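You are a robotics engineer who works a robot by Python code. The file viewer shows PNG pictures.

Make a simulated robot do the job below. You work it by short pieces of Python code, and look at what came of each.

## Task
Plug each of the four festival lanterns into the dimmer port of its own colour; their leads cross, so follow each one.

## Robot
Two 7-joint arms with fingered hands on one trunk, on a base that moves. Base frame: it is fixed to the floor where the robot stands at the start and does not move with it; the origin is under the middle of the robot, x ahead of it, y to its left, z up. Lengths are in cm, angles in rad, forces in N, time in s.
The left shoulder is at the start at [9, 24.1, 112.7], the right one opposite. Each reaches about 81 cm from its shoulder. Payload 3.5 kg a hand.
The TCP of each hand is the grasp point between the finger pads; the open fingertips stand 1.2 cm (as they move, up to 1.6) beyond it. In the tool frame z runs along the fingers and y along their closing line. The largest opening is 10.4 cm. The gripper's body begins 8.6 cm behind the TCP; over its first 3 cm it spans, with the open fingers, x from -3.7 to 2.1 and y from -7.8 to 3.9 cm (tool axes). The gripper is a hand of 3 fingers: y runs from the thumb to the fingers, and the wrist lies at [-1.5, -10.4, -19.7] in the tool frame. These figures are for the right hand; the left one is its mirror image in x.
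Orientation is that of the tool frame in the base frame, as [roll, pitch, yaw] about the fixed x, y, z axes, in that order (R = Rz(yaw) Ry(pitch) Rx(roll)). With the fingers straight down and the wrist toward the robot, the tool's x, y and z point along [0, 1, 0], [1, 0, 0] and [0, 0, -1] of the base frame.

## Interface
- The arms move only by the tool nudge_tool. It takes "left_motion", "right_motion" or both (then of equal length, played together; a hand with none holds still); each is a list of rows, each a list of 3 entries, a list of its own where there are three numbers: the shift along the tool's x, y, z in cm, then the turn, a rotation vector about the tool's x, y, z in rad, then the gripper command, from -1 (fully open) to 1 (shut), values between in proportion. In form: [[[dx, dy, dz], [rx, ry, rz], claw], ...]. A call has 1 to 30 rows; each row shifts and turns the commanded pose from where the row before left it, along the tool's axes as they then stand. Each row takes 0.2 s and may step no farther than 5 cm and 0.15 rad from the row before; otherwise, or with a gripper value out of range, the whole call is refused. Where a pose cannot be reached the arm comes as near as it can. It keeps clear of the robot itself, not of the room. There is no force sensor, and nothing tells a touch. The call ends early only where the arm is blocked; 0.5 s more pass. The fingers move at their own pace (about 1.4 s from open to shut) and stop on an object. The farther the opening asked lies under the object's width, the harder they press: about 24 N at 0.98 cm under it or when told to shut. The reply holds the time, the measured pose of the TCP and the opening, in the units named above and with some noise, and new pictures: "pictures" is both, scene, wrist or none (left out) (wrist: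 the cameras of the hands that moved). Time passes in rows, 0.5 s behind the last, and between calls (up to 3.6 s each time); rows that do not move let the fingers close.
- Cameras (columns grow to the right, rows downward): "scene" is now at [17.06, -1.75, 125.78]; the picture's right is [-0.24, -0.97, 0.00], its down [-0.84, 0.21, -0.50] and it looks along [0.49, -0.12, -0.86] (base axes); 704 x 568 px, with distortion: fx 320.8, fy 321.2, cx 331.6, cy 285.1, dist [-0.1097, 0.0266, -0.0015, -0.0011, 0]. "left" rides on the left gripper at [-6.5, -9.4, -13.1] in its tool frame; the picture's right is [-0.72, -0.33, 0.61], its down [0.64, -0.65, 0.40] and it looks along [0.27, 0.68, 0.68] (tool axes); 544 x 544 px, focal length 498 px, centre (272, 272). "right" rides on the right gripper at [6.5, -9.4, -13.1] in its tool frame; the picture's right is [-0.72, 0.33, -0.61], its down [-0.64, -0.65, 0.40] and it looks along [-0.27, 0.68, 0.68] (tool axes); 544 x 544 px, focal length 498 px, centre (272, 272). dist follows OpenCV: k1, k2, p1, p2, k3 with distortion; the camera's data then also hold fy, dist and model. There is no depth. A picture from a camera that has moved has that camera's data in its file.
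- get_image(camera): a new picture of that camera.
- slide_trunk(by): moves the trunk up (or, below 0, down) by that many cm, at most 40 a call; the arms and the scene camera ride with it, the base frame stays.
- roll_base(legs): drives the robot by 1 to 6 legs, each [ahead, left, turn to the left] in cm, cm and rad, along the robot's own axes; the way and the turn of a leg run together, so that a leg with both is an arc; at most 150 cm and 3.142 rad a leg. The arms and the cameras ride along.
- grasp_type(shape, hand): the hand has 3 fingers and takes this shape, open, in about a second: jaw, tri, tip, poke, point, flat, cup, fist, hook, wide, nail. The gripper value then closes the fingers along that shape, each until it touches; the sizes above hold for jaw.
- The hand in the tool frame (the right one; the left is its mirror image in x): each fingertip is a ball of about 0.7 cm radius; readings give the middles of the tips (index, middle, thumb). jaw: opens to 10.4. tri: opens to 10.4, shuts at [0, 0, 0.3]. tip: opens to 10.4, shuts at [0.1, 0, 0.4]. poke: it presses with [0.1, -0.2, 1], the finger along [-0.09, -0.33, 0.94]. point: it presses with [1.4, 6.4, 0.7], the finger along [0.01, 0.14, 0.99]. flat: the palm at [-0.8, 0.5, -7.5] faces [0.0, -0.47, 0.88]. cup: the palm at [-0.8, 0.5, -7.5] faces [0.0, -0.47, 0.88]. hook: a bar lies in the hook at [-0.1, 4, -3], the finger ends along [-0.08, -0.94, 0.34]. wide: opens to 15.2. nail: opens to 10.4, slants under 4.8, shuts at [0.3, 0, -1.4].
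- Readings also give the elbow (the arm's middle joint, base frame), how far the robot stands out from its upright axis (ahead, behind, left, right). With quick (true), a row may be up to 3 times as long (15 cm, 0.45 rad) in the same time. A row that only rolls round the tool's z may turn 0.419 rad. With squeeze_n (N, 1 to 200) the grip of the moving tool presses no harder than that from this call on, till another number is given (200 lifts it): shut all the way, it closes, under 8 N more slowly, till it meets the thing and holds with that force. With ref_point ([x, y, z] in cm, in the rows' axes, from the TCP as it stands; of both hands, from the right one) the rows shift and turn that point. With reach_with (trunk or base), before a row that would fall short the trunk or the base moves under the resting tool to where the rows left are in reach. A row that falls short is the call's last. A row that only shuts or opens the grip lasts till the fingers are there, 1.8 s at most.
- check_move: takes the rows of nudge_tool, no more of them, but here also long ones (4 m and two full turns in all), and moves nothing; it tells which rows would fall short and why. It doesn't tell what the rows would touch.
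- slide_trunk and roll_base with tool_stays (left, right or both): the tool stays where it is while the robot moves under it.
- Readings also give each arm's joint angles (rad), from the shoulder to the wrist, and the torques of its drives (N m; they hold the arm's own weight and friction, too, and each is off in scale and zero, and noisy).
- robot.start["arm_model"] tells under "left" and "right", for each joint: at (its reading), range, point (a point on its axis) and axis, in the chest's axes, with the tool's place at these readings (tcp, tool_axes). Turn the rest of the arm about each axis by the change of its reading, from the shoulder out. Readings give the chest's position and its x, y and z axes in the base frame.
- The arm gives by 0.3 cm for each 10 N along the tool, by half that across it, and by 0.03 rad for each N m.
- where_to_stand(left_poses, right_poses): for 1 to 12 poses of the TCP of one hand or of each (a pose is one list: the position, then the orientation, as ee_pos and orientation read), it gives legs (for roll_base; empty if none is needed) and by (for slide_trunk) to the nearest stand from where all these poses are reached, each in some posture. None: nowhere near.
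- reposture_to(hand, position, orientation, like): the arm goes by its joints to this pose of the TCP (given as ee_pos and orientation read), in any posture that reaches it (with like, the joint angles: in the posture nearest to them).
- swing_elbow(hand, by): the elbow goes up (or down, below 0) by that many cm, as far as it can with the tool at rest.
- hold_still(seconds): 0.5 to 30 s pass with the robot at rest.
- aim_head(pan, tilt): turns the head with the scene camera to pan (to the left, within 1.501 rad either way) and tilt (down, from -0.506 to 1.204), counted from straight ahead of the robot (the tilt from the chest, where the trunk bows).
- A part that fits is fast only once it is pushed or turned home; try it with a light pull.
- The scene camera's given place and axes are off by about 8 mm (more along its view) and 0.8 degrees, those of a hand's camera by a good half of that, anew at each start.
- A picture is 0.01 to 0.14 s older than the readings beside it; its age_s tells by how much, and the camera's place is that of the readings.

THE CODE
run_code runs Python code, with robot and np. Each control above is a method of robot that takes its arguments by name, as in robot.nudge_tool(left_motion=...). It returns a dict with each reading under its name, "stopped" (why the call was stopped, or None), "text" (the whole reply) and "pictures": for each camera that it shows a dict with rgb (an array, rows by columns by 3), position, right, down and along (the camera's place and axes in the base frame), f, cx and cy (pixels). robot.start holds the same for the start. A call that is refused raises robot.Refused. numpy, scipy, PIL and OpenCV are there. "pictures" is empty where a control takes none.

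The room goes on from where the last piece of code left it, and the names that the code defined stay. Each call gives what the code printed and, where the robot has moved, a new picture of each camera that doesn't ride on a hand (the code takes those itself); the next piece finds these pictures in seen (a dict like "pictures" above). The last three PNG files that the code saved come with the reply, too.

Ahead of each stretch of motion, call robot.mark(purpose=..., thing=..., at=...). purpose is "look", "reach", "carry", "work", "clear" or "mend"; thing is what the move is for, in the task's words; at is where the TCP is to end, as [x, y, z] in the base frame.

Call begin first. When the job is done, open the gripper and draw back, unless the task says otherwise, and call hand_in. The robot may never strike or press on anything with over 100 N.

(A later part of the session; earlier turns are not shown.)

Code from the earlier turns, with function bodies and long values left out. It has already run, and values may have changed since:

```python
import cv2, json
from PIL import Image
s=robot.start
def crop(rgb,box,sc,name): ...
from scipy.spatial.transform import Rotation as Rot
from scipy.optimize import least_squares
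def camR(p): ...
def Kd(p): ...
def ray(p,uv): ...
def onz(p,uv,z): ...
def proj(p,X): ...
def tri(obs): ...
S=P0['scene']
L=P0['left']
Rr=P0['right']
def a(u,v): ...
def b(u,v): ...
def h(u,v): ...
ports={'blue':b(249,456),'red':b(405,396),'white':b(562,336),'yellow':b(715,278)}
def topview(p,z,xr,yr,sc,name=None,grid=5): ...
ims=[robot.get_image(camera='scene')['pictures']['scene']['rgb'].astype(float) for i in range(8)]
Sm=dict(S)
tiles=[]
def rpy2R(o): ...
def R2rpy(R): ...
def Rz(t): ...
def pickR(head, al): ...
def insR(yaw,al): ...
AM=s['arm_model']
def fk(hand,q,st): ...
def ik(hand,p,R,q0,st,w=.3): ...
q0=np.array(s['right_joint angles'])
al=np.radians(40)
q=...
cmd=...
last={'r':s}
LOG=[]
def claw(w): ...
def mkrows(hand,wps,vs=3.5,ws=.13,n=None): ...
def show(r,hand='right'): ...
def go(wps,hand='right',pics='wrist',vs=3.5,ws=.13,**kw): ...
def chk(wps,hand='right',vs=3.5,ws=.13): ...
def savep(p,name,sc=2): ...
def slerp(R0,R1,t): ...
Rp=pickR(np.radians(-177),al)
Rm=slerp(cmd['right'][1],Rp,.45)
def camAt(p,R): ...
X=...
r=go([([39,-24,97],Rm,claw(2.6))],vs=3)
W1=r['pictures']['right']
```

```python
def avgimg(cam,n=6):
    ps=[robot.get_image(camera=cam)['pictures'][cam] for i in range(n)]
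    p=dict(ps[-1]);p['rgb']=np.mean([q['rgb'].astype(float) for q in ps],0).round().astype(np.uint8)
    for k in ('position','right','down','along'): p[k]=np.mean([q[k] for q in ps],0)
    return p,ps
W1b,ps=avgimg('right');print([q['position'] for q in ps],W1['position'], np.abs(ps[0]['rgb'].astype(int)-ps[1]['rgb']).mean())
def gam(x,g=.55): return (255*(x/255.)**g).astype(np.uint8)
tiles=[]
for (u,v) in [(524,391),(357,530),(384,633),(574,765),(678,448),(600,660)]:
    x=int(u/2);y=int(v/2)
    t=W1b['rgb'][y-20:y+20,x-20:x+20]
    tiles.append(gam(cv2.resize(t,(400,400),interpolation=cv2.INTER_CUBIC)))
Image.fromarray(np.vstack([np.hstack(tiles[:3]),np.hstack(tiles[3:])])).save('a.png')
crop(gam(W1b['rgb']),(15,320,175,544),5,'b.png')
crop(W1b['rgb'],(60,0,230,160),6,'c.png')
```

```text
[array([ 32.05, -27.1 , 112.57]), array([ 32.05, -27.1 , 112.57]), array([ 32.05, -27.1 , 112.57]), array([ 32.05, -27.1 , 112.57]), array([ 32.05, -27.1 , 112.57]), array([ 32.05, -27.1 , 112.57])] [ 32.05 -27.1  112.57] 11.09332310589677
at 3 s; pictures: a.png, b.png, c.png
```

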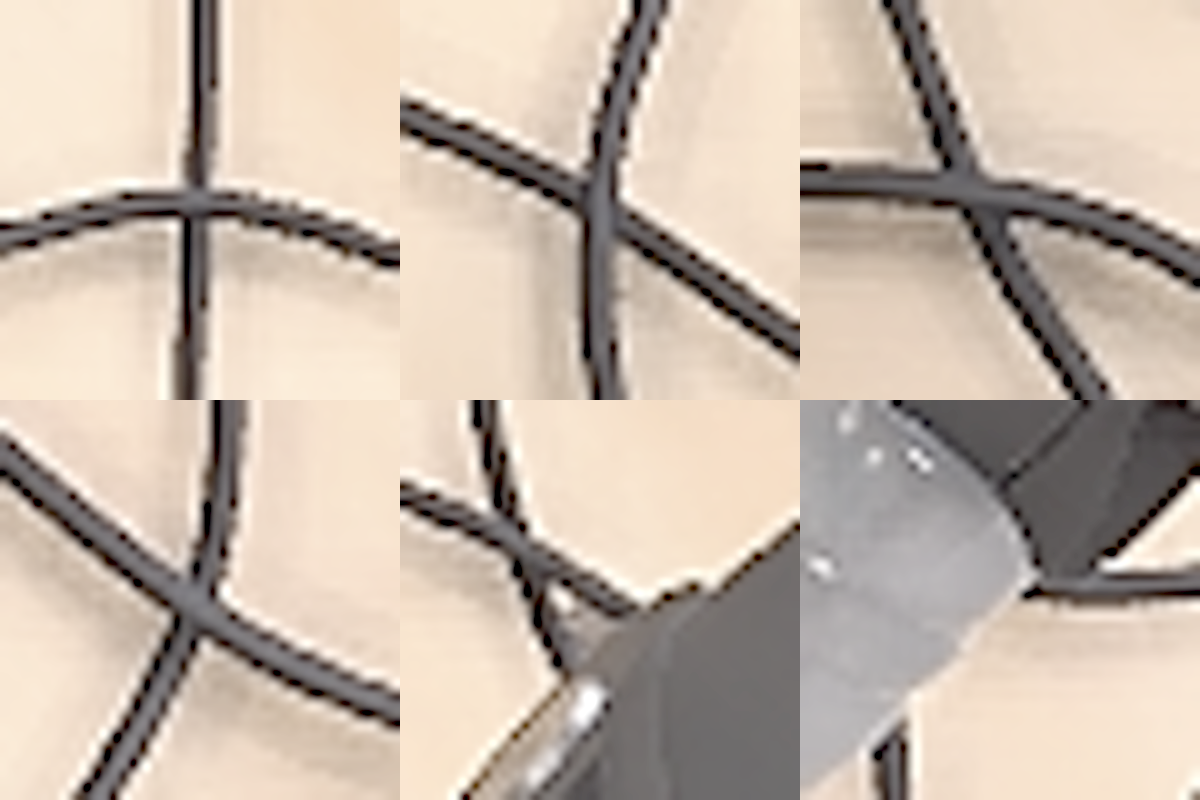

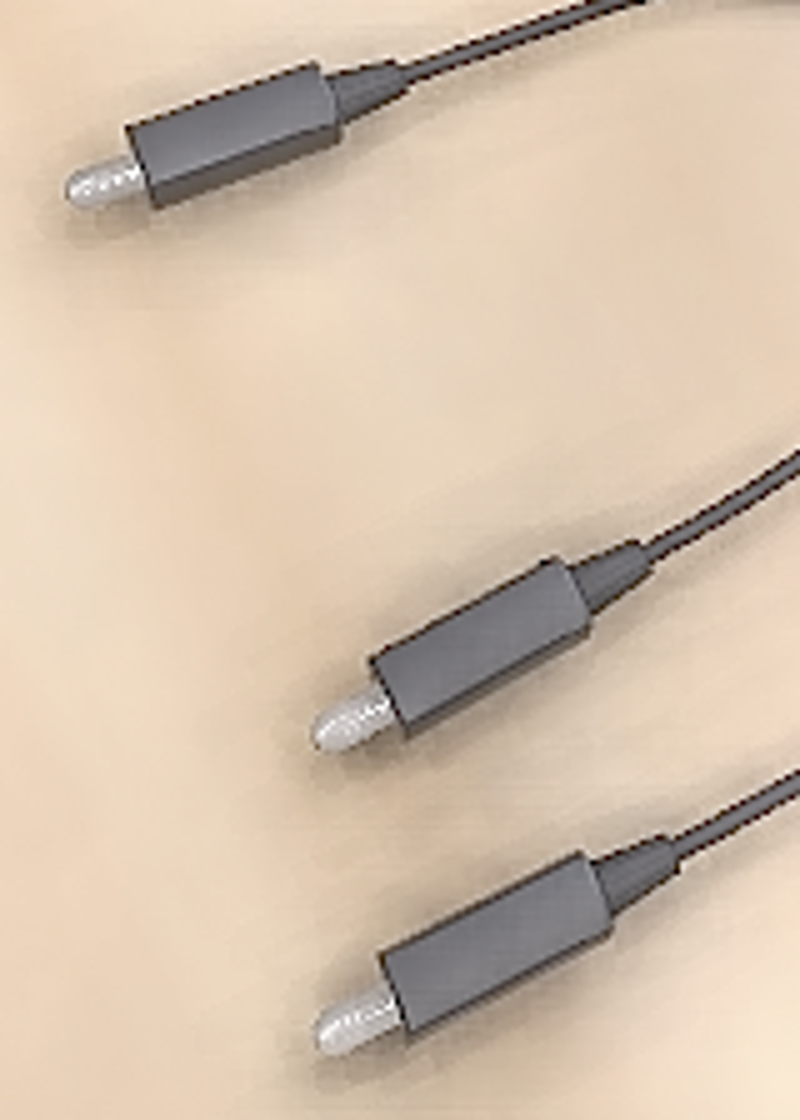

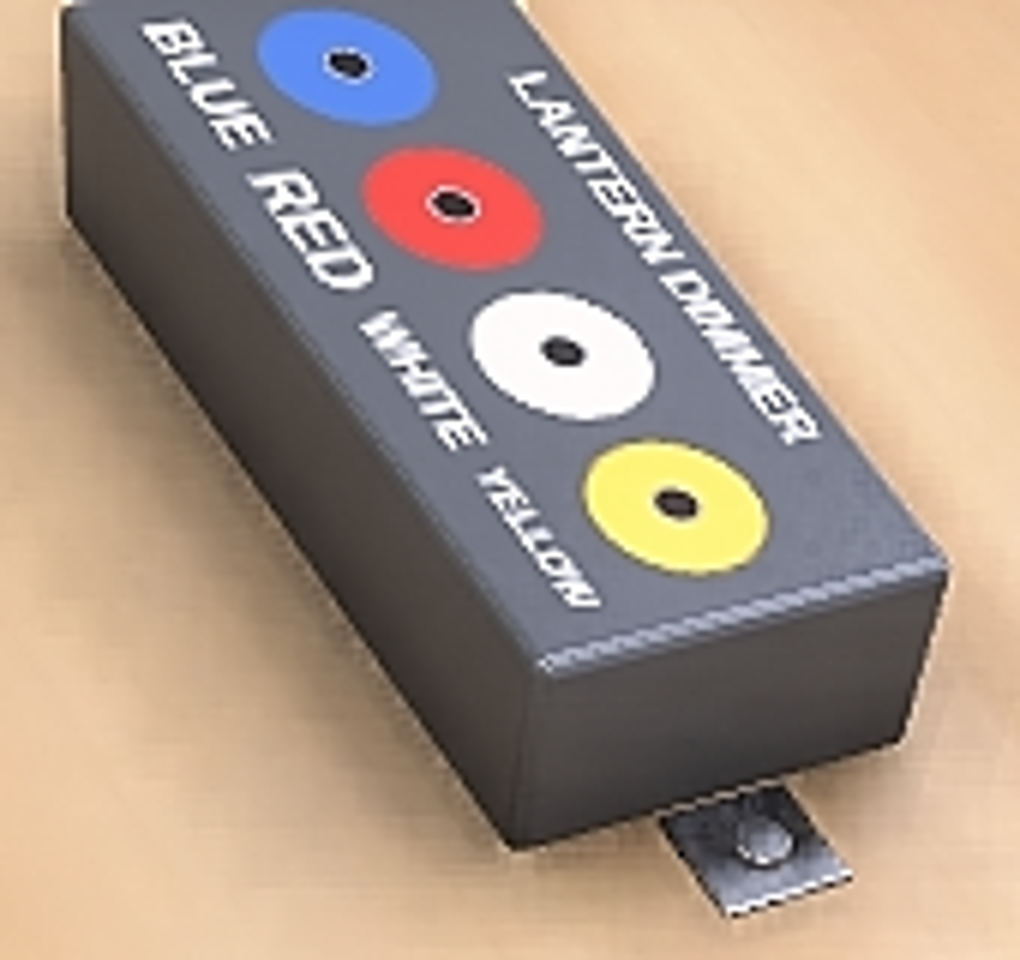

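```python
def blob(p,uv,rad=4,dark=True):
    g=p['rgb'].astype(float).max(2) if dark else p['rgb'].astype(float).min(2)
    u,v=uv
    for it in range(4):
        x0,y0=int(round(u)),int(round(v));R=int(rad)+2
        ys,xs=np.mgrid[max(0,y0-R):min(g.shape[0],y0+R+1),max(0,x0-R):min(g.shape[1],x0+R+1)]
        t=g[ys,xs];m=np.hypot(xs-u,ys-v)<=rad
        if dark: w=np.clip((np.percentile(t[m],85)+t[m].min())/2+10-t,0,None)*m
        else: w=np.clip(t-(np.percentile(t[m],15)+t[m].max())/2+5,0,None)*m
        u,v=(w*xs).sum()/w.sum(),(w*ys).sum()/w.sum()
    return (u,v)
Lm=L
V={}   # views: name -> (cam, picture, {feature:uv})
def cc(box,sc): return lambda u,v:(box[0]+u/sc-.5,box[1]+v/sc-.5)
cb=cc((15,320),5);c6=cc((60,0),6)
V['S0']=('scene',Sm,{**{'P'+k:blob(Sm,v,2.6) for k,v in ports.items()},
  'redcord':a(175,548),'yelcord':a(319,499),'bluecord':a(453,454),'whitecord':a(585,412),
  'Twhite':cc((335,290),9)(389,462),'Tblue':cc((335,290),9)(783,304),'Tred':cc((335,290),9)(967,308),
  'tabscrew':b(908,308),'boxbr':b(903,460),'boxbl':b(258,715)})
V['L0']=('left',L,{'Pblue':blob(L,h(906,997),6),'Pred':blob(L,h(969,934),6),'Pwhite':blob(L,h(1035,870),6),
  'redcord':h(908,491),'yelcord':h(1021,368),'rsL':blob(L,h(822,466),4,False),'rsR':blob(L,h(863,420),4,False),'ysL':blob(L,h(927,350),4,False),'ysR':blob(L,h(971,300),4,False),'bsL':blob(L,h(1037,227),4,False)})
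V['R0']=('right',Rr,{'bluecord':h(61,270),'whitecord':h(198,356),'bsL':blob(Rr,h(76,195),4,False)})
V['R1']=('right',W1b,{'Pblue':blob(W1b,c6(349,66),5),'Pred':blob(W1b,c6(454,205),5),'Pwhite':blob(W1b,c6(563,351),5),'Pyellow':blob(W1b,c6(676,504),5),
  'redcord':h(659,231),'yelcord':h(747,336),'rsL':blob(W1b,h(701,182),4,False),'rsR':blob(W1b,h(734,220),4,False),'ysR':blob(W1b,h(822,323),4,False),
  'Twhite':cb(66,194),'Tblue':cb(313,741),'Tred':cb(315,1042),'tabscrew':c6(765,840),'boxbr':c6(512,850),'boxbl':c6(66,217)})
CAL={c:np.zeros(6) for c in('scene','left','right')}
def corr(p,d,e=None):
    R=camR(p);q=dict(p)
    d=np.array(d) if e is None else np.array(d)+e
    q['position']=np.array(p['position'])+R@d[:3];R2=R@Rot.from_rotvec(d[3:]).as_matrix()
    q['right'],q['down'],q['along']=R2.T;return q
PTS={};VE={}
def BA(extra=None,verbose=True):
    names=sorted({f for v in V.values() for f in v[2] if sum(f in w[2] for w in V.values())>1})
    X0=[PTS[f] if f in PTS else tri([(v[1],v[2][f]) for v in V.values() if f in v[2]])[0] for f in names]
    cams=list(CAL);vs=list(V)
    sg={'scene':np.r_[.5,.5,.7,[.009]*3],'left':np.r_[.3,.3,.4,[.005]*3],'right':np.r_[.3,.3,.4,[.005]*3]}
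    sv=np.r_[[.03]*3,[.0015]*3]
    def un(x): return {c:x[6*i:6*i+6] for i,c in enumerate(cams)},{v:x[18+6*i:24+6*i] for i,v in enumerate(vs)},dict(zip(names,x[18+6*len(vs):].reshape(-1,3)))
    def f(x,det=False):
        C,E,X=un(x);res=[C[c]/sg[c] for c in cams]+[E[v]/sv for v in vs]
        for v in vs:
            c,p,ob=V[v];fs=[k for k in ob if k in X or k.startswith('@')]
            if not fs: continue
            q=corr(p,C[c],E[v]);d=proj(q,[X[k] for k in fs])-np.array([ob[k] for k in fs])
            w=np.array([.3 if k[0]=='P' else .8 for k in fs]);res.append((d/w[:,None]).ravel())
            if det: print(v,{k:np.round(e,1).tolist() for k,e in zip(fs,d) if np.abs(e).max()>.8})
        pz=[X['P'+k] for k in('blue','red','white','yellow')]
        res.append(np.diff([p[2] for p in pz])/.01);res.append(np.diff(pz,2,axis=0).ravel()/.01)
        if extra: res.append(extra(C,X))
        return np.concatenate(res)
    x0=np.r_[np.concatenate([CAL[c] for c in cams]),np.concatenate([VE.get(v,np.zeros(6)) for v in vs]),np.ravel(X0)]
    r=least_squares(f,x0,x_scale='jac',loss='soft_l1',f_scale=2);C,E,X=un(r.x);CAL.update(C);PTS.update(X);VE.update(E)
    cov=np.linalg.inv(r.jac.T@r.jac);sd=np.sqrt(np.diag(cov));sC,sE,sX=un(sd)
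    if verbose:
        f(r.x,True)
        for c in cams: print(c,C[c][:3],np.degrees(C[c][3:]),'sd',sC[c][:3])
        for k in names: print(k,X[k],sX[k])
BA()
```

```text
S0 {}
L0 {'rsL': [-0.4, -0.9]}
R0 {}
R1 {'rsL': [-1.1, 0.2]}
scene [ 0.627  0.217 -0.025] [ 0.25   0.146 -0.167] sd [0.385 0.358 0.356]
left [-0.101  0.051 -0.197] [-0.099 -0.072 -0.096] sd [0.275 0.245 0.294]
right [ 0.124 -0.104  0.484] [-0.076  0.036  0.369] sd [0.229 0.257 0.281]
Pblue [47.109 16.222 80.938] [0.326 0.441 0.529]
Pred [47.751 12.935 80.938] [0.325 0.407 0.529]
Pwhite [48.394  9.648 80.939] [0.324 0.375 0.529]
Pyellow [49.038  6.362 80.94 ] [0.323 0.344 0.529]
Tblue [ 33.337 -21.77   77.945] [0.262 0.225 0.664]
Tred [ 32.501 -24.991  77.958] [0.264 0.232 0.698]
Twhite [ 32.276 -13.945  77.701] [0.259 0.24  0.61 ]
bluecord [ 69.396 -11.426  78.057] [0.804 0.266 0.901]
boxbl [43.123 17.607 77.145] [0.327 0.508 0.607]
boxbr [45.971  3.487 77.137] [0.322 0.363 0.603]
bsL [73.234 -9.125 79.053] [0.718 0.254 0.754]
redcord [66.803  3.853 77.571] [0.514 0.356 0.629]
rsL [70.472  6.138 78.963] [0.567 0.382 0.626]
rsR [71.159  3.103 78.636] [0.57  0.356 0.629]
tabscrew [49.781  2.875 77.405] [0.351 0.36  0.607]
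whitecord [ 70.691 -19.105  78.313] [0.879 0.256 0.955]
yelcord [68.277 -3.881 77.613] [0.525 0.301 0.633]
ysR [72.556 -4.613 78.88 ] [0.579 0.303 0.628]
at 3 s; pictures: none, as the robot has not moved
```

```python
def C(p,cam='right'): return corr(p,CAL[cam])
q=C(W1b)
for nm,(t,rear) in {'white':((66,194),(402,76)),'blue':((313,741),(648,556)),'red':((315,1042),(676,852))}.items():
    A=onz(q,cb(*t),77.7);B=onz(q,cb(*rear),77.7);print(nm,A,B,np.linalg.norm(A-B),np.degrees(np.arctan2(*(A-B)[1::-1])))
for uv in [(128,128),(314,62),(332,112),(150,178)]: print(onz(q,cb(*uv),78.2))
Rp=pickR(np.radians(-177),al)
r=go([([36,-17,88],slerp(Rm,Rp,.75),claw(2.2)),([34.6,-13.85,83],Rp,None)],vs=2.5)
W2,_=avgimg('right');savep(W2,'right.png')
```

```text
white [ 32.269 -13.959  77.7  ] [ 36.684 -13.637  77.7  ] 4.4269249411336435 -175.83322686941733
blue [ 33.345 -21.743  77.7  ] [ 37.768 -21.1    77.7  ] 4.469776532852247 -171.74109592287328
red [ 32.513 -24.981  77.7  ] [ 36.959 -24.669  77.7  ] 4.456950388864631 -175.98455947778348
[ 33.172 -13.49   78.2  ]
[ 35.596 -13.283  78.2  ]
[ 35.627 -14.058  78.2  ]
[ 33.265 -14.253  78.2  ]
t 5.1 stopped None pos [ 34.71 -13.78  83.06] err [0.11 0.07 0.06] rot err [-0.003 -0.001  0.003]
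 w 2.04 tips [[0.01, 1.85, 0.39], [-0.94, -0.4, -4.61], [0.01, -1.9, 0.29]] elbow [26.54, -39.74, 94.15] chest [6.96, 0.05, 113.24]
 q [0.869, 0.623, -0.798, 1.684, 1.813, -1.717, -0.506] tau [10.62, 3.16, 4.6, 3.36, 0.69, 0.22, 0.23]
at 5 s; pictures: scene, right.png
```

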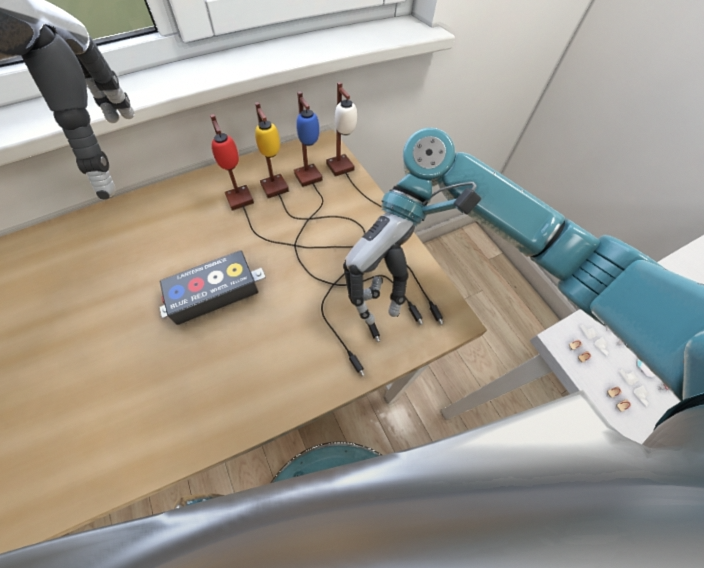

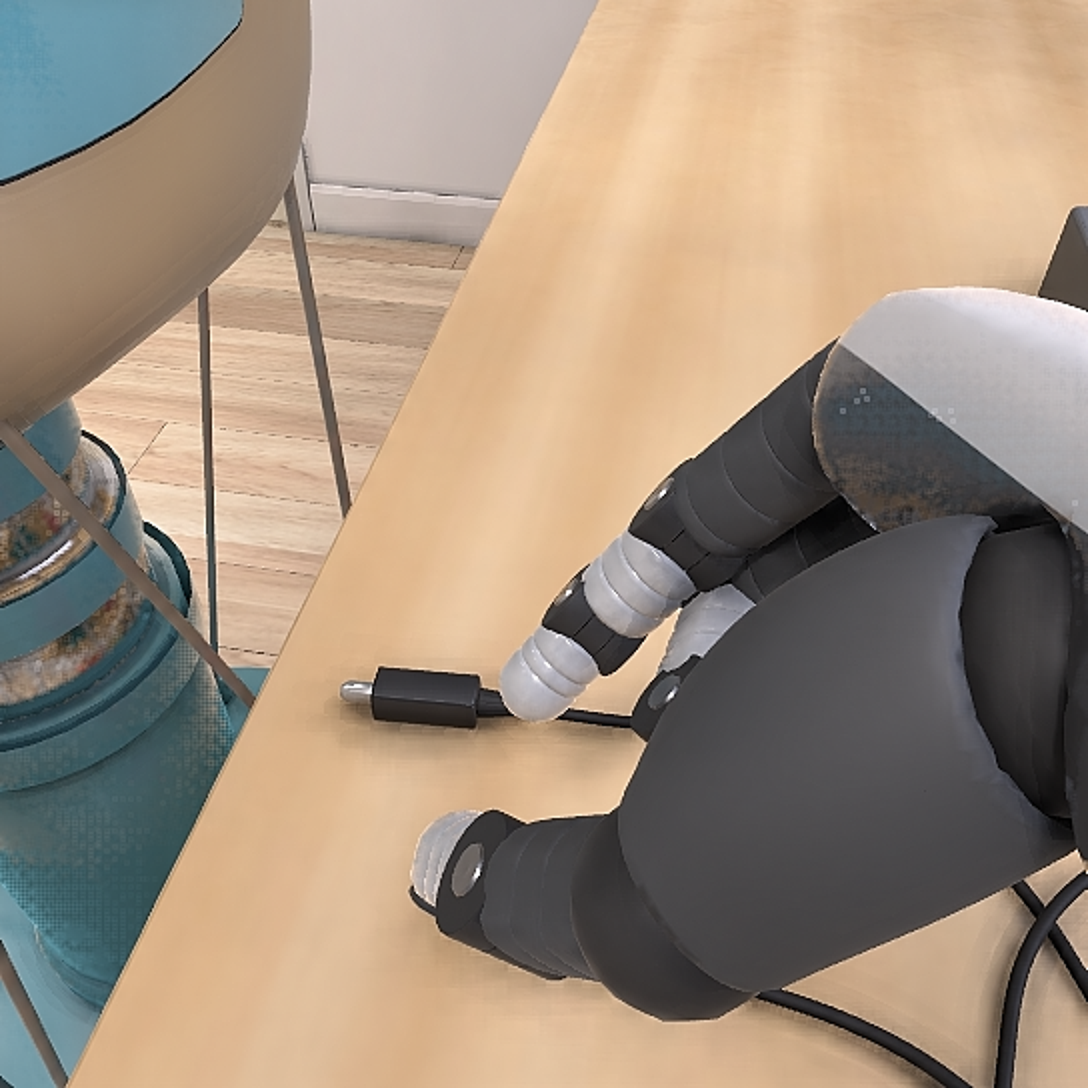

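```python
S2,_=avgimg('scene');r2=last['r']
def tipsW(r,hand='right'):
    return np.array(r[hand+'_ee_pos'])+np.array(r[hand+'_fingertips'])@rpy2R(r[hand+'_orientation']).T
def ov(p,box,sc,name,circ=[],pts=[],lines=[],g=1):
    im=np.array(Image.fromarray(gam(p['rgb'],g)).crop(box).resize((int((box[2]-box[0])*sc),int((box[3]-box[1])*sc)),Image.BICUBIC))
    T=lambda uv:(int(round((uv[0]+.5-box[0])*sc)),int(round((uv[1]+.5-box[1])*sc)))
    for X,rad in circ:
        d=(np.array(X)-p['position'])@p['along'];cv2.circle(im,T(proj(p,X)[0]),int(rad/d*p['f']*sc),(255,0,0),1)
    for X in pts: cv2.drawMarker(im,T(proj(p,X)[0]),(0,255,0),cv2.MARKER_CROSS,12,1)
    for A,B in lines: cv2.line(im,T(proj(p,A)[0]),T(proj(p,B)[0]),(0,255,255),1)
    if name: Image.fromarray(im).save(name)
    return im
tw=tipsW(r2)
ov(C(W2),(160,300,340,480),6,'a.png',circ=[(tw[0],.7),(tw[2],.7)],g=.8)
ov(C(S2,'scene'),(335,270,455,385),9,'b.png',circ=[(tw[0],.7),(tw[2],.7)],pts=[PTS['Twhite']],g=.8);
```

```text
at 5 s; pictures: a.png, b.png
```

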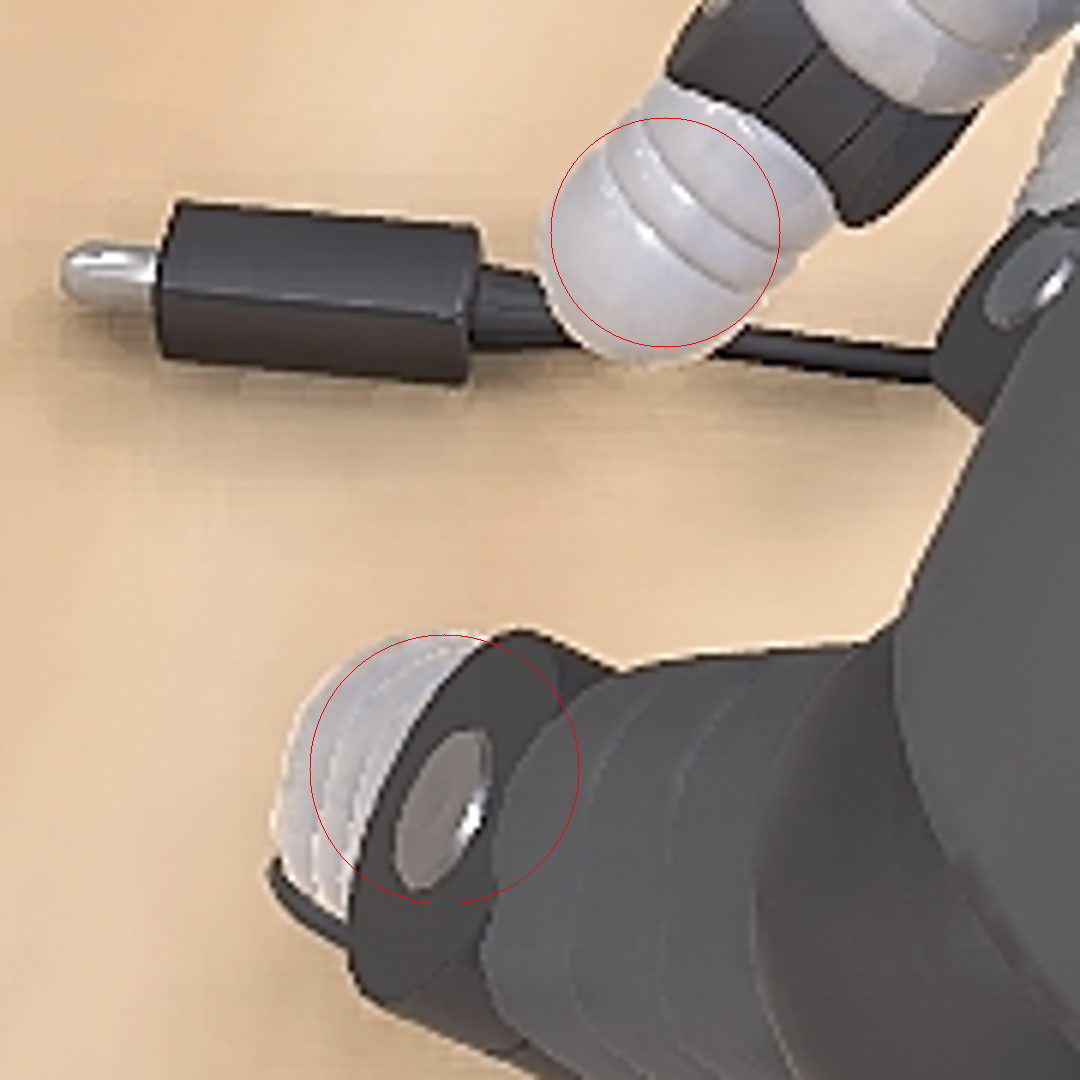

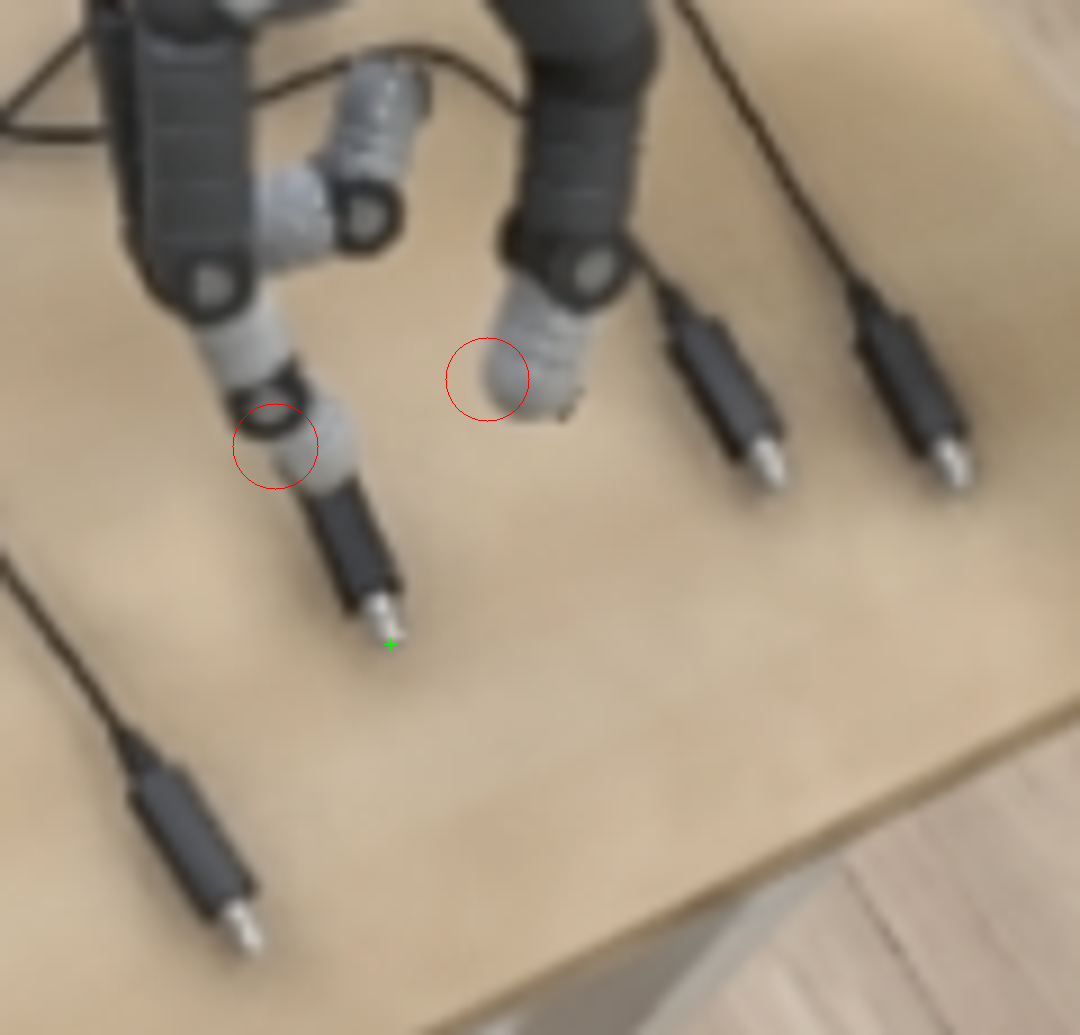

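```python
tl=tipsW(s,'left');tr=tipsW(s)
i1=ov(C(Sm,'scene'),(80,85,150,210),8,None,circ=[(t,.7) for t in tl],g=.8)
i2=ov(C(Sm,'scene'),(500,30,620,155),8,None,circ=[(t,.7) for t in tr],g=.8)
Image.fromarray(np.hstack([i1,i2])).save('a.png')
ov(C(L,'left'),(180,200,300,320),8,'b.png',circ=[(t,.7) for t in tl],g=.7)
ov(C(Rr),(260,210,380,330),8,'c.png',circ=[(t,.7) for t in tr],g=.9);
```

```text
at 5 s; pictures: a.png, b.png, c.png
```

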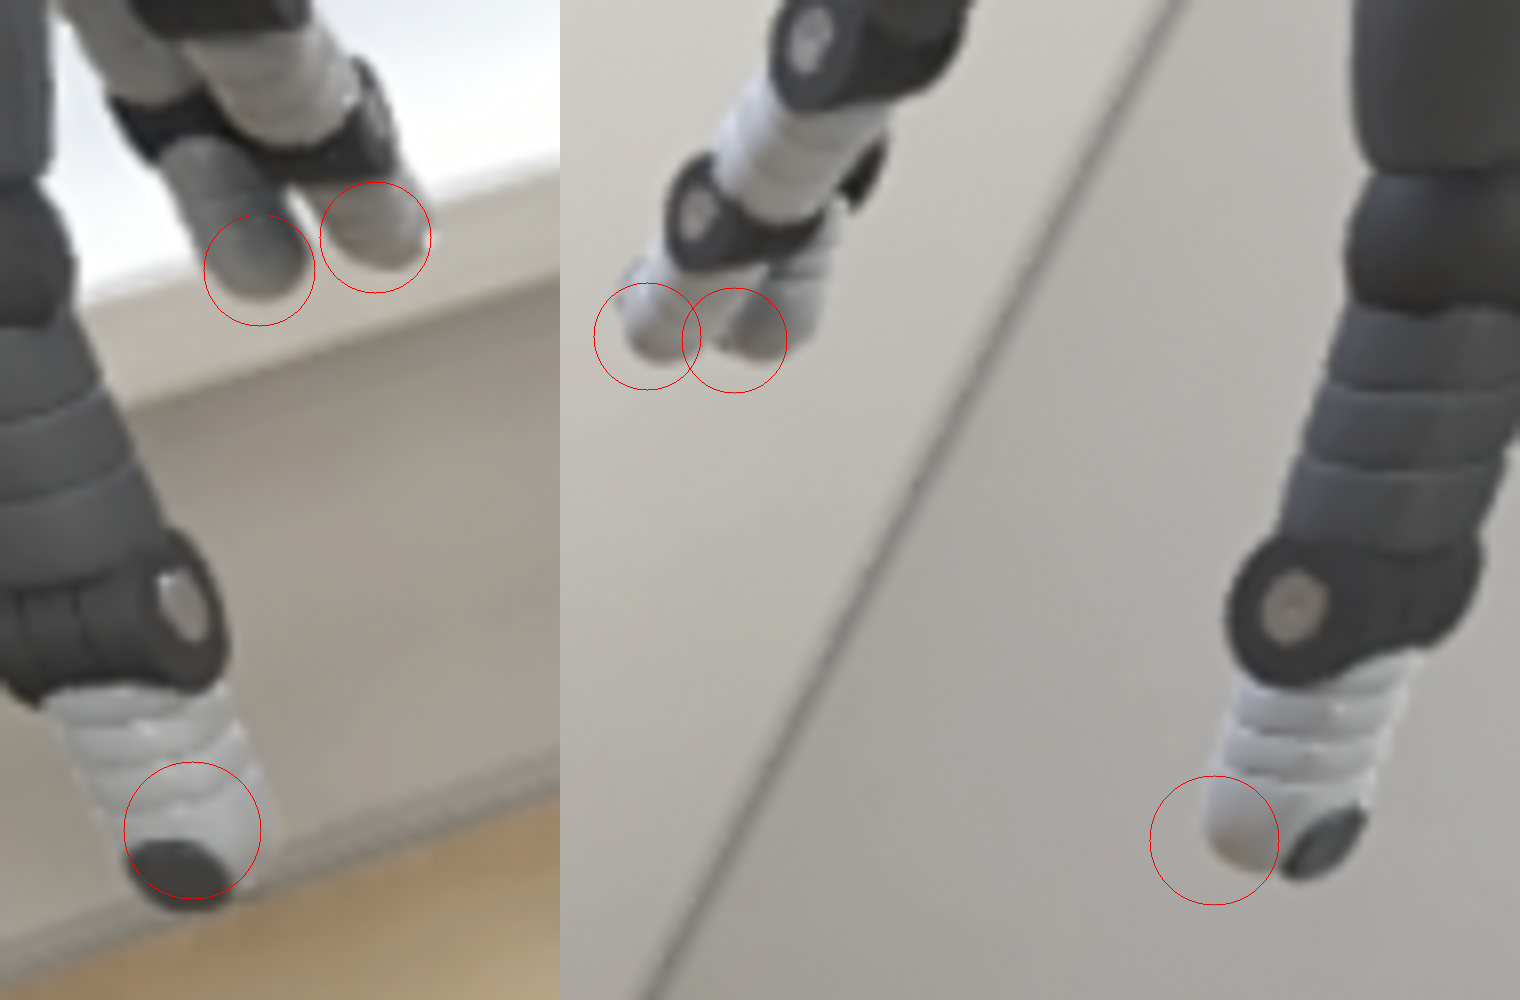

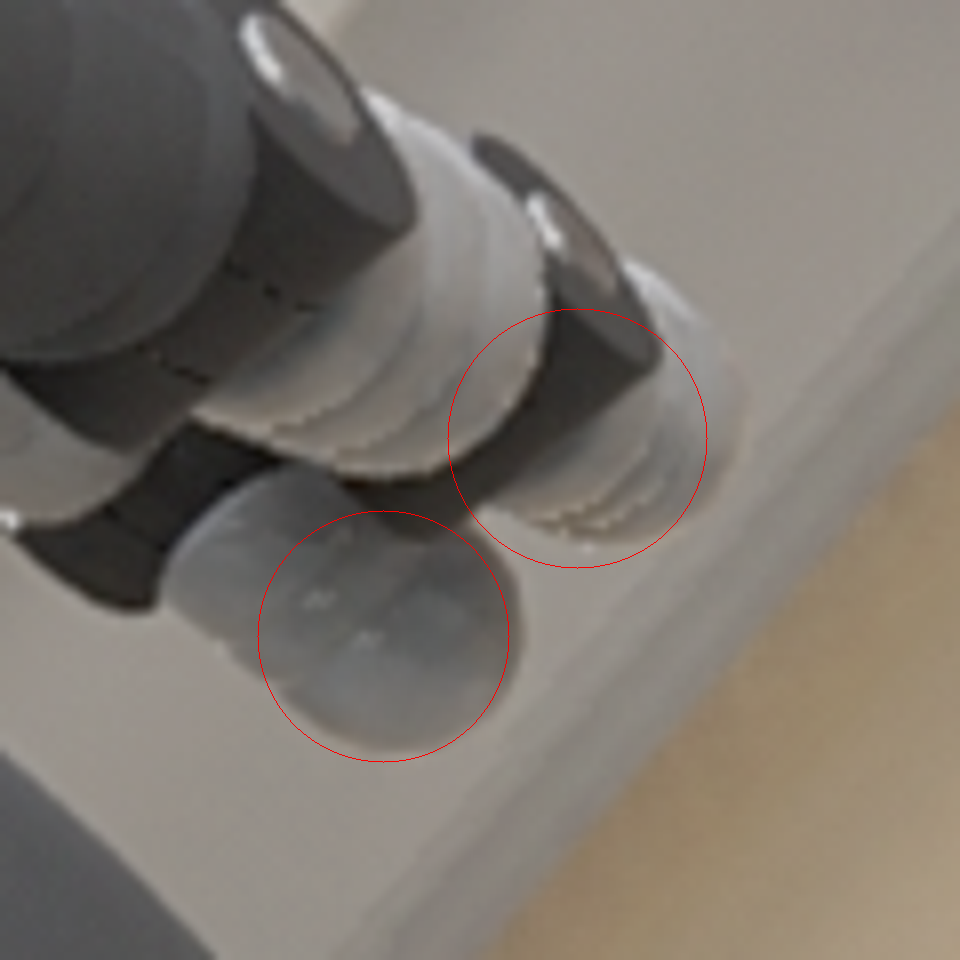

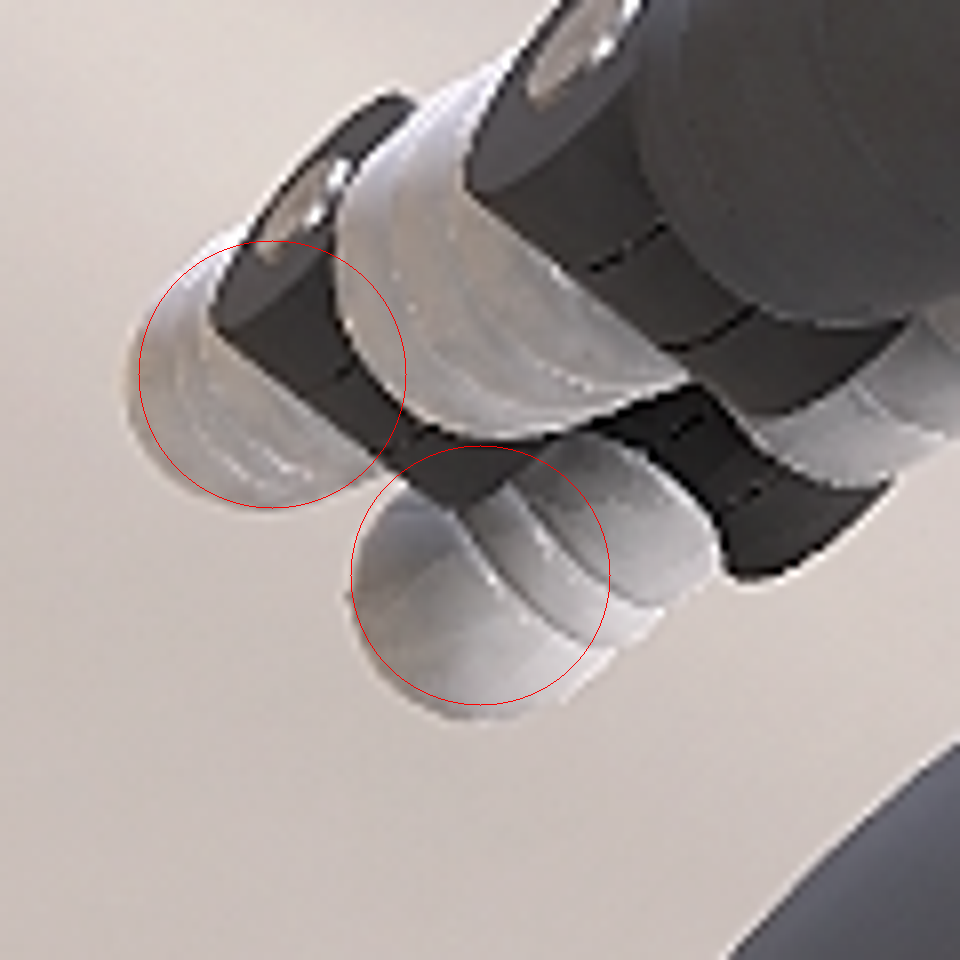

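```python
KN=[] # (view, X, uv, sigma px)
f8=cc((80,85),8);g8=cc((500,30),8)
for X,uv in zip(tl,[f8(372,215),f8(255,248),f8(185,835)]): KN.append(('S0',X,uv,1.2))
for X,uv in zip(tr,[g8(115,312),g8(205,312),g8(720,808)]): KN.append(('S0',X,uv,1.2))
for X,uv in zip(tl,[cc((180,200),8)(615,410),cc((180,200),8)(395,625)]): KN.append(('L0',X,uv,2))
for X,uv in zip(tr,[cc((260,210),8)(258,380),cc((260,210),8)(480,588)]): KN.append(('R0',X,uv,2))
c2=cc((160,300),6);s2=cc((335,270),9)
KN+=[('R2',tw[0],c2(652,248),2),('R2',tw[2],c2(425,790),4),('S2',tw[0],s2(317,447),.7),('S2',tw[2],s2(532,375),.7)]
V['R2']=('right',W2,{'Tyellow':c2(61,270),'Ryellow':c2(478,304)})
V['S2']=('scene',S2,{**{'P'+k:blob(S2,v,2.6) for k,v in ports.items()},'Tyellow':s2(259,952),'Twhite':s2(392,645),'Tblue':s2(781,487),'Tred':s2(965,490)})
V['S0'][2]['Tyellow']=cc((335,290),9)(261,774)
print(S2['position'],Sm['position'],S2['along'],Sm['along'])
def ex(Cc,X):
    res=[(proj(corr(V[v][1],Cc[V[v][0]]),P)[0]-np.array(uv))/sg for v,P,uv,sg in KN]
    T=[X[k][2] for k in('Tyellow','Twhite','Tblue','Tred')]
    res.append(np.diff(T)/.04);res.append(np.array([X['boxbl'][2]-X['boxbr'][2],T[0]-.5-X['boxbr'][2]])/.12)
    return np.concatenate(res)
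BA(ex);print(ex(CAL,PTS))
```

```text
[ 17.01  -1.76 125.86] [ 17.06  -1.75 125.78] [ 0.488 -0.122 -0.864] [ 0.487 -0.122 -0.865]
S0 {'redcord': [-0.4, -0.9]}
L0 {'rsL': [-0.4, -0.9]}
R0 {}
R1 {'rsL': [-1.1, 0.2]}
R2 {}
S2 {}
scene [0.133 0.29  0.521] [0.332 0.186 0.209] sd [0.195 0.138 0.074]
left [-0.231  0.189  0.395] [ 0.057 -0.197 -0.077] sd [0.116 0.1   0.172]
right [ 0.143 -0.152  0.978] [-0.103  0.198  0.45 ] sd [0.079 0.083 0.125]
Pblue [47.698 16.651 80.365] [0.141 0.131 0.183]
Pred [48.337 13.345 80.365] [0.138 0.118 0.182]
Pwhite [48.976 10.04  80.365] [0.135 0.107 0.182]
Pyellow [49.617  6.736 80.366] [0.133 0.097 0.181]
Tblue [ 33.738 -21.495  76.897] [0.092 0.078 0.15 ]
Tred [ 32.868 -24.776  76.899] [0.094 0.083 0.154]
Twhite [ 32.679 -13.594  76.891] [0.092 0.079 0.146]
Tyellow [28.105 -9.7   76.885] [0.082 0.086 0.143]
bluecord [ 70.753 -11.359  76.717] [0.482 0.159 0.522]
boxbl [43.734 18.137 76.46 ] [0.155 0.192 0.204]
boxbr [46.564  3.92  76.429] [0.133 0.132 0.178]
bsL [74.482 -9.085 77.946] [0.381 0.135 0.383]
redcord [67.549  4.18  76.966] [0.253 0.143 0.287]
rsL [71.256  6.481 78.383] [0.29  0.165 0.3  ]
rsR [71.947  3.422 78.052] [0.289 0.152 0.3  ]
tabscrew [50.383  3.259 76.755] [0.18  0.183 0.285]
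whitecord [ 72.145 -19.216  76.883] [0.535 0.157 0.565]
yelcord [69.029 -3.613 76.995] [0.261 0.125 0.29 ]
ysR [73.347 -4.357 78.292] [0.297 0.133 0.301]
[ 0.264  0.821  0.224  0.946  0.879 -1.339  1.344 -0.941  1.017 -0.495 -0.334 -0.284 -0.539  0.509  0.685 -0.12   0.187 -0.114 -0.381 -0.283  0.169
  0.201  0.019  0.758 -1.189 -0.031 -1.497  0.386  0.131  0.152  0.061  0.253 -0.367]
at 5 s; pictures: none, as the robot has not moved
```

```python
q=corr(W1b,CAL['right'],VE['R1'])
HD={}
for nm,(t,rear) in {'white':((66,194),(402,76)),'blue':((313,741),(648,556)),'red':((315,1042),(676,852))}.items():
    A=onz(q,cb(*t),76.89);B=onz(q,cb(*rear),76.89);HD[nm]=np.arctan2(*(A-B)[1::-1]);print(nm,A,B,np.linalg.norm(A-B),np.degrees(HD[nm]))
q=corr(W2,CAL['right'],VE['R2'])
top=[onz(q,c2(*uv),77.39) for uv in [(177,200),(478,227),(466,318),(160,287)]];print(np.array(top),[np.linalg.norm(top[i]-top[(i+1)%4]) for i in range(4)])
print(onz(q,c2(163,355),76.39),onz(q,c2(464,383),76.39))
def pinch(tip,hd,zball,back=2.3,al=al):
    R=pickR(hd,al);c=np.array([tip[0]-back*np.cos(hd),tip[1]-back*np.sin(hd),zball])
    return c-R@np.array([0,0,.35]),R
p,Rp=pinch(PTS['Twhite'],HD['white'],77.7);print(p)
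robot.mark(purpose='reach',thing="white lantern's plug",at=(p-[0,0,.55]).tolist())
r=go([(p+[0,0,1.5],Rp,None,2),(p,Rp,None,2)])
W3,_=avgimg('right');S3,_=avgimg('scene');r3=r;tw=tipsW(r);print(tw)
ov(C(W3),(130,270,370,510),4.5,'a.png',circ=[(tw[0],.7),(tw[2],.7)],pts=[PTS['Twhite']],g=.8)
ov(C(S3,'scene'),(335,270,455,385),9,'b.png',circ=[(tw[0],.7),(tw[2],.7)],pts=[PTS['Twhite']],g=.8);
```

```text
white [ 32.666 -13.607  76.89 ] [ 37.138 -13.294  76.89 ] 4.483590588108385 -175.9914741383383
blue [ 33.726 -21.491  76.89 ] [ 38.209 -20.855  76.89 ] 4.527909862898019 -171.93087929446924
red [ 32.872 -24.767  76.89 ] [ 37.376 -24.467  76.89 ] 4.514384311647737 -176.18599792587898
[[28.91  -9.027 77.39 ]
 [31.335 -8.36  77.39 ]
 [31.625 -9.235 77.39 ]
 [29.212 -9.87  77.39 ]] [np.float64(2.514429978599821), np.float64(0.9211714695915364), np.float64(2.494982974827367), np.float64(0.8945882786645055)]
[29.099 -9.849 76.39 ] [31.533 -9.177 76.39 ]
[ 35.198 -13.418  77.968]
t 6.3 stopped None pos [ 35.08 -13.53  77.95] err [-0.118 -0.112 -0.018] rot err [ 0.     0.002 -0.001]
 w 2.04 tips [[0.01, 1.85, 0.39], [-0.94, -0.4, -4.61], [0.01, -1.9, 0.29]] elbow [26.58, -38.61, 92.23] chest [6.97, 0.06, 113.24]
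 q [0.834, 0.565, -0.845, 1.534, 1.735, -1.695, -0.653] tau [10.36, 2.2, 4.15, 3.21, 0.71, 0.09, 0.15]
[[ 34.694 -11.702  77.659]
 [ 38.788 -13.675  80.87 ]
 [ 35.017 -15.439  77.734]]
at 6 s; pictures: scene, a.png, b.png
```

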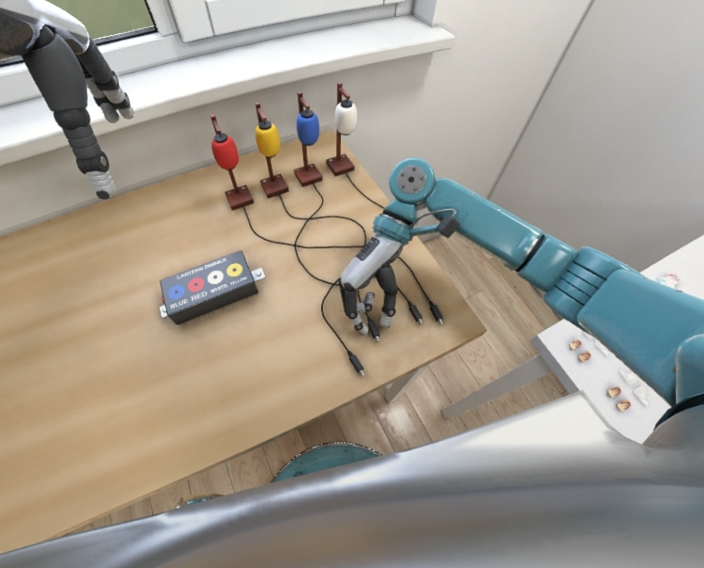

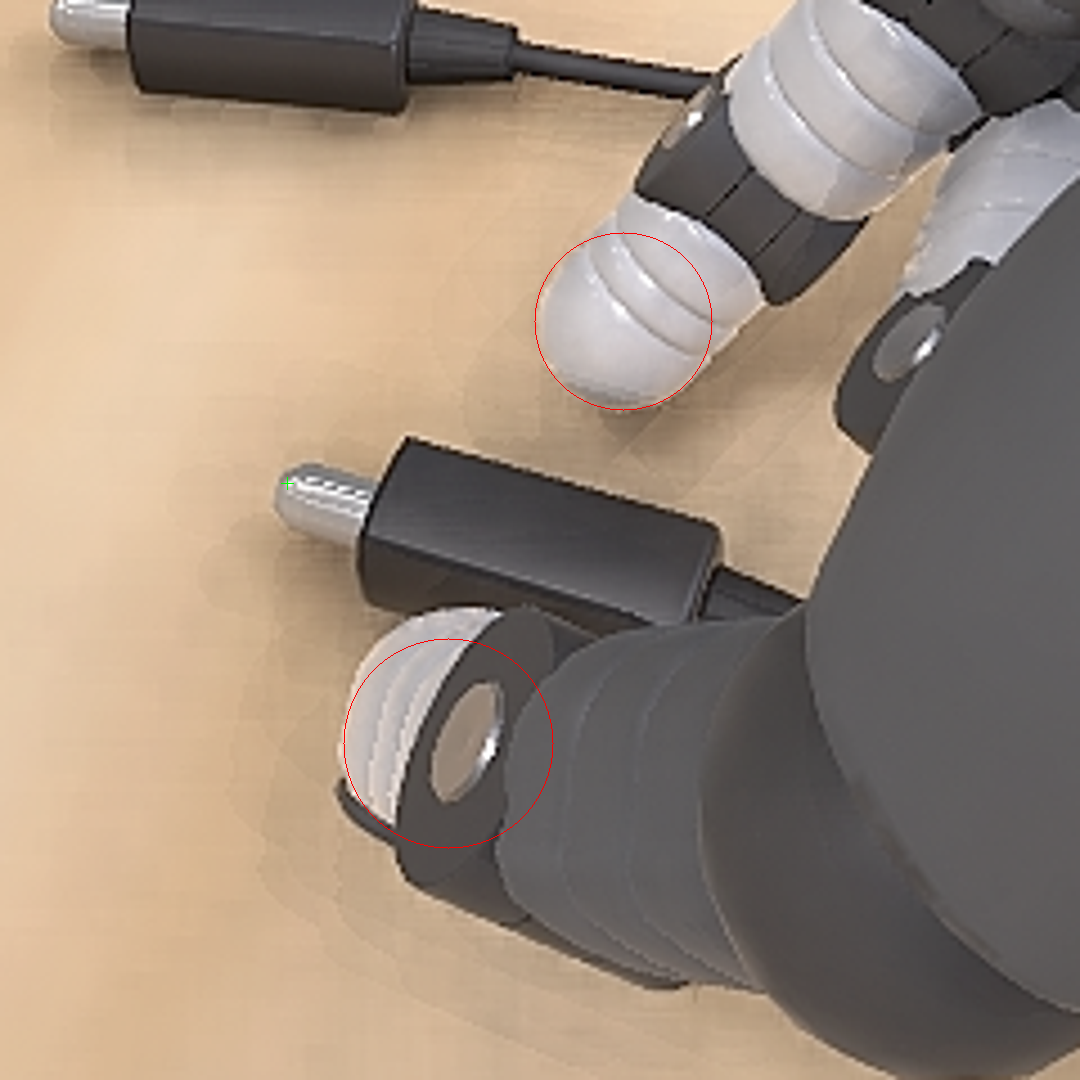

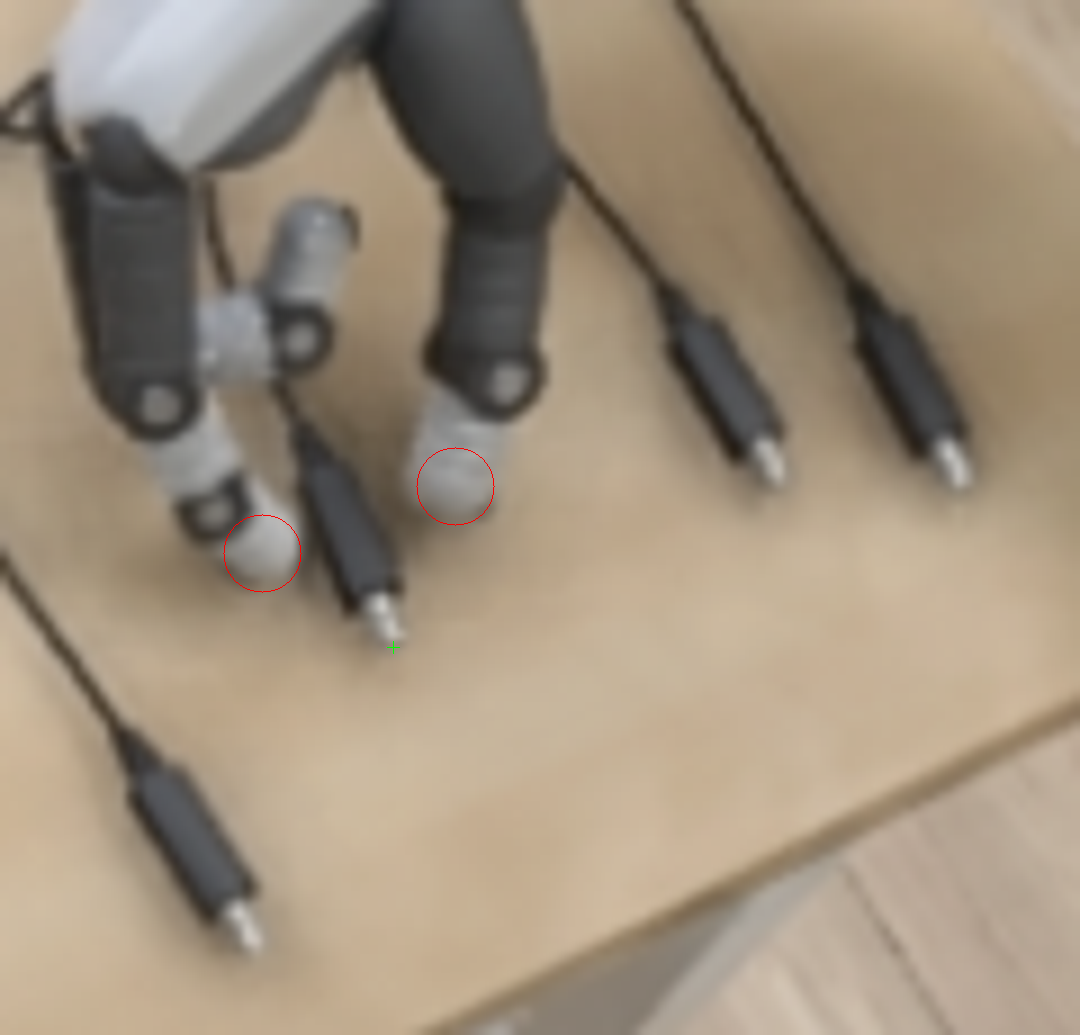

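```python
c3=cc((130,270),4.5)
V['R3']=('right',W3,{'Twhite':c3(277,492),'wFL':c3(408,437),'wFR':c3(362,533),'wRL':c3(720,527),'Tyellow':c3(51,11),'yFRb':c3(136,92),'yRRb':c3(403,114),'yRR':c3(403,41)})
V['R1'][2].update({'wFL':cb(127,127),'wRL':cb(316,62),'wFR':cb(150,176)})
V['R2'][2].update({'yFRb':c2(163,355),'yRRb':c2(464,383),'yRR':c2(466,318)})
V['S3']=('scene',S3,{**{'P'+k:blob(S3,v,2.6) for k,v in ports.items()},'Tyellow':s2(259,952),'Twhite':s2(392,645),'Tblue':s2(781,487),'Tred':s2(965,490)})
KN+=[('R3',tw[0],c3(623,322),2),('S3',tw[0],s2(260,545),.7),('S3',tw[2],s2(455,478),.7)]
BA(ex)
ov(C(W3),(130,230,300,330),7,'a.png',g=.6);
```

```text
S0 {'redcord': [-0.4, -0.9]}
L0 {'rsL': [-0.4, -0.9]}
R0 {}
R1 {'rsL': [-1.1, 0.2], 'wFR': [-0.1, 1.0]}
R2 {}
S2 {}
R3 {}
S3 {}
scene [0.134 0.233 0.479] [0.203 0.19  0.206] sd [0.187 0.131 0.066]
left [-0.238  0.178  0.436] [ 0.013 -0.184 -0.04 ] sd [0.114 0.098 0.162]
right [ 0.179 -0.187  0.967] [-0.207  0.116  0.493] sd [0.068 0.074 0.101]
Pblue [47.716 16.707 80.253] [0.115 0.115 0.146]
Pred [48.356 13.395 80.253] [0.111 0.104 0.146]
Pwhite [48.996 10.084 80.254] [0.108 0.093 0.145]
Pyellow [49.638  6.773 80.254] [0.106 0.085 0.145]
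Tblue [ 33.703 -21.516  76.825] [0.07  0.063 0.104]
Tred [ 32.824 -24.808  76.827] [0.073 0.066 0.11 ]
Twhite [ 32.642 -13.604  76.817] [0.053 0.055 0.098]
Tyellow [28.028 -9.71  76.811] [0.067 0.064 0.096]
bluecord [ 70.737 -11.348  76.639] [0.458 0.156 0.506]
boxbl [43.733 18.186 76.358] [0.132 0.179 0.169]
boxbr [46.56   3.935 76.338] [0.11  0.124 0.14 ]
bsL [74.509 -9.065 77.838] [0.344 0.132 0.356]
redcord [67.619  4.211 76.798] [0.226 0.137 0.262]
rsL [71.343  6.519 78.208] [0.263 0.159 0.277]
rsR [72.032  3.451 77.878] [0.262 0.147 0.277]
tabscrew [50.395  3.284 76.638] [0.161 0.179 0.263]
wFL [ 33.552 -13.094  77.355] [0.069 0.101 0.181]
wFR [ 33.626 -13.955  77.348] [0.07  0.095 0.185]
wRL [ 36.04  -12.944  77.387] [0.055 0.127 0.225]
whitecord [ 72.127 -19.215  76.794] [0.514 0.15  0.551]
yFRb [28.94  -9.814 76.183] [0.201 0.244 0.351]
yRR [31.573 -9.265 77.35 ] [0.145 0.246 0.318]
yRRb [31.422 -9.132 76.208] [0.157 0.264 0.36 ]
yelcord [69.099 -3.601 76.829] [0.235 0.12  0.266]
ysR [73.431 -4.348 78.123] [0.271 0.129 0.281]
at 6 s; pictures: a.png
```

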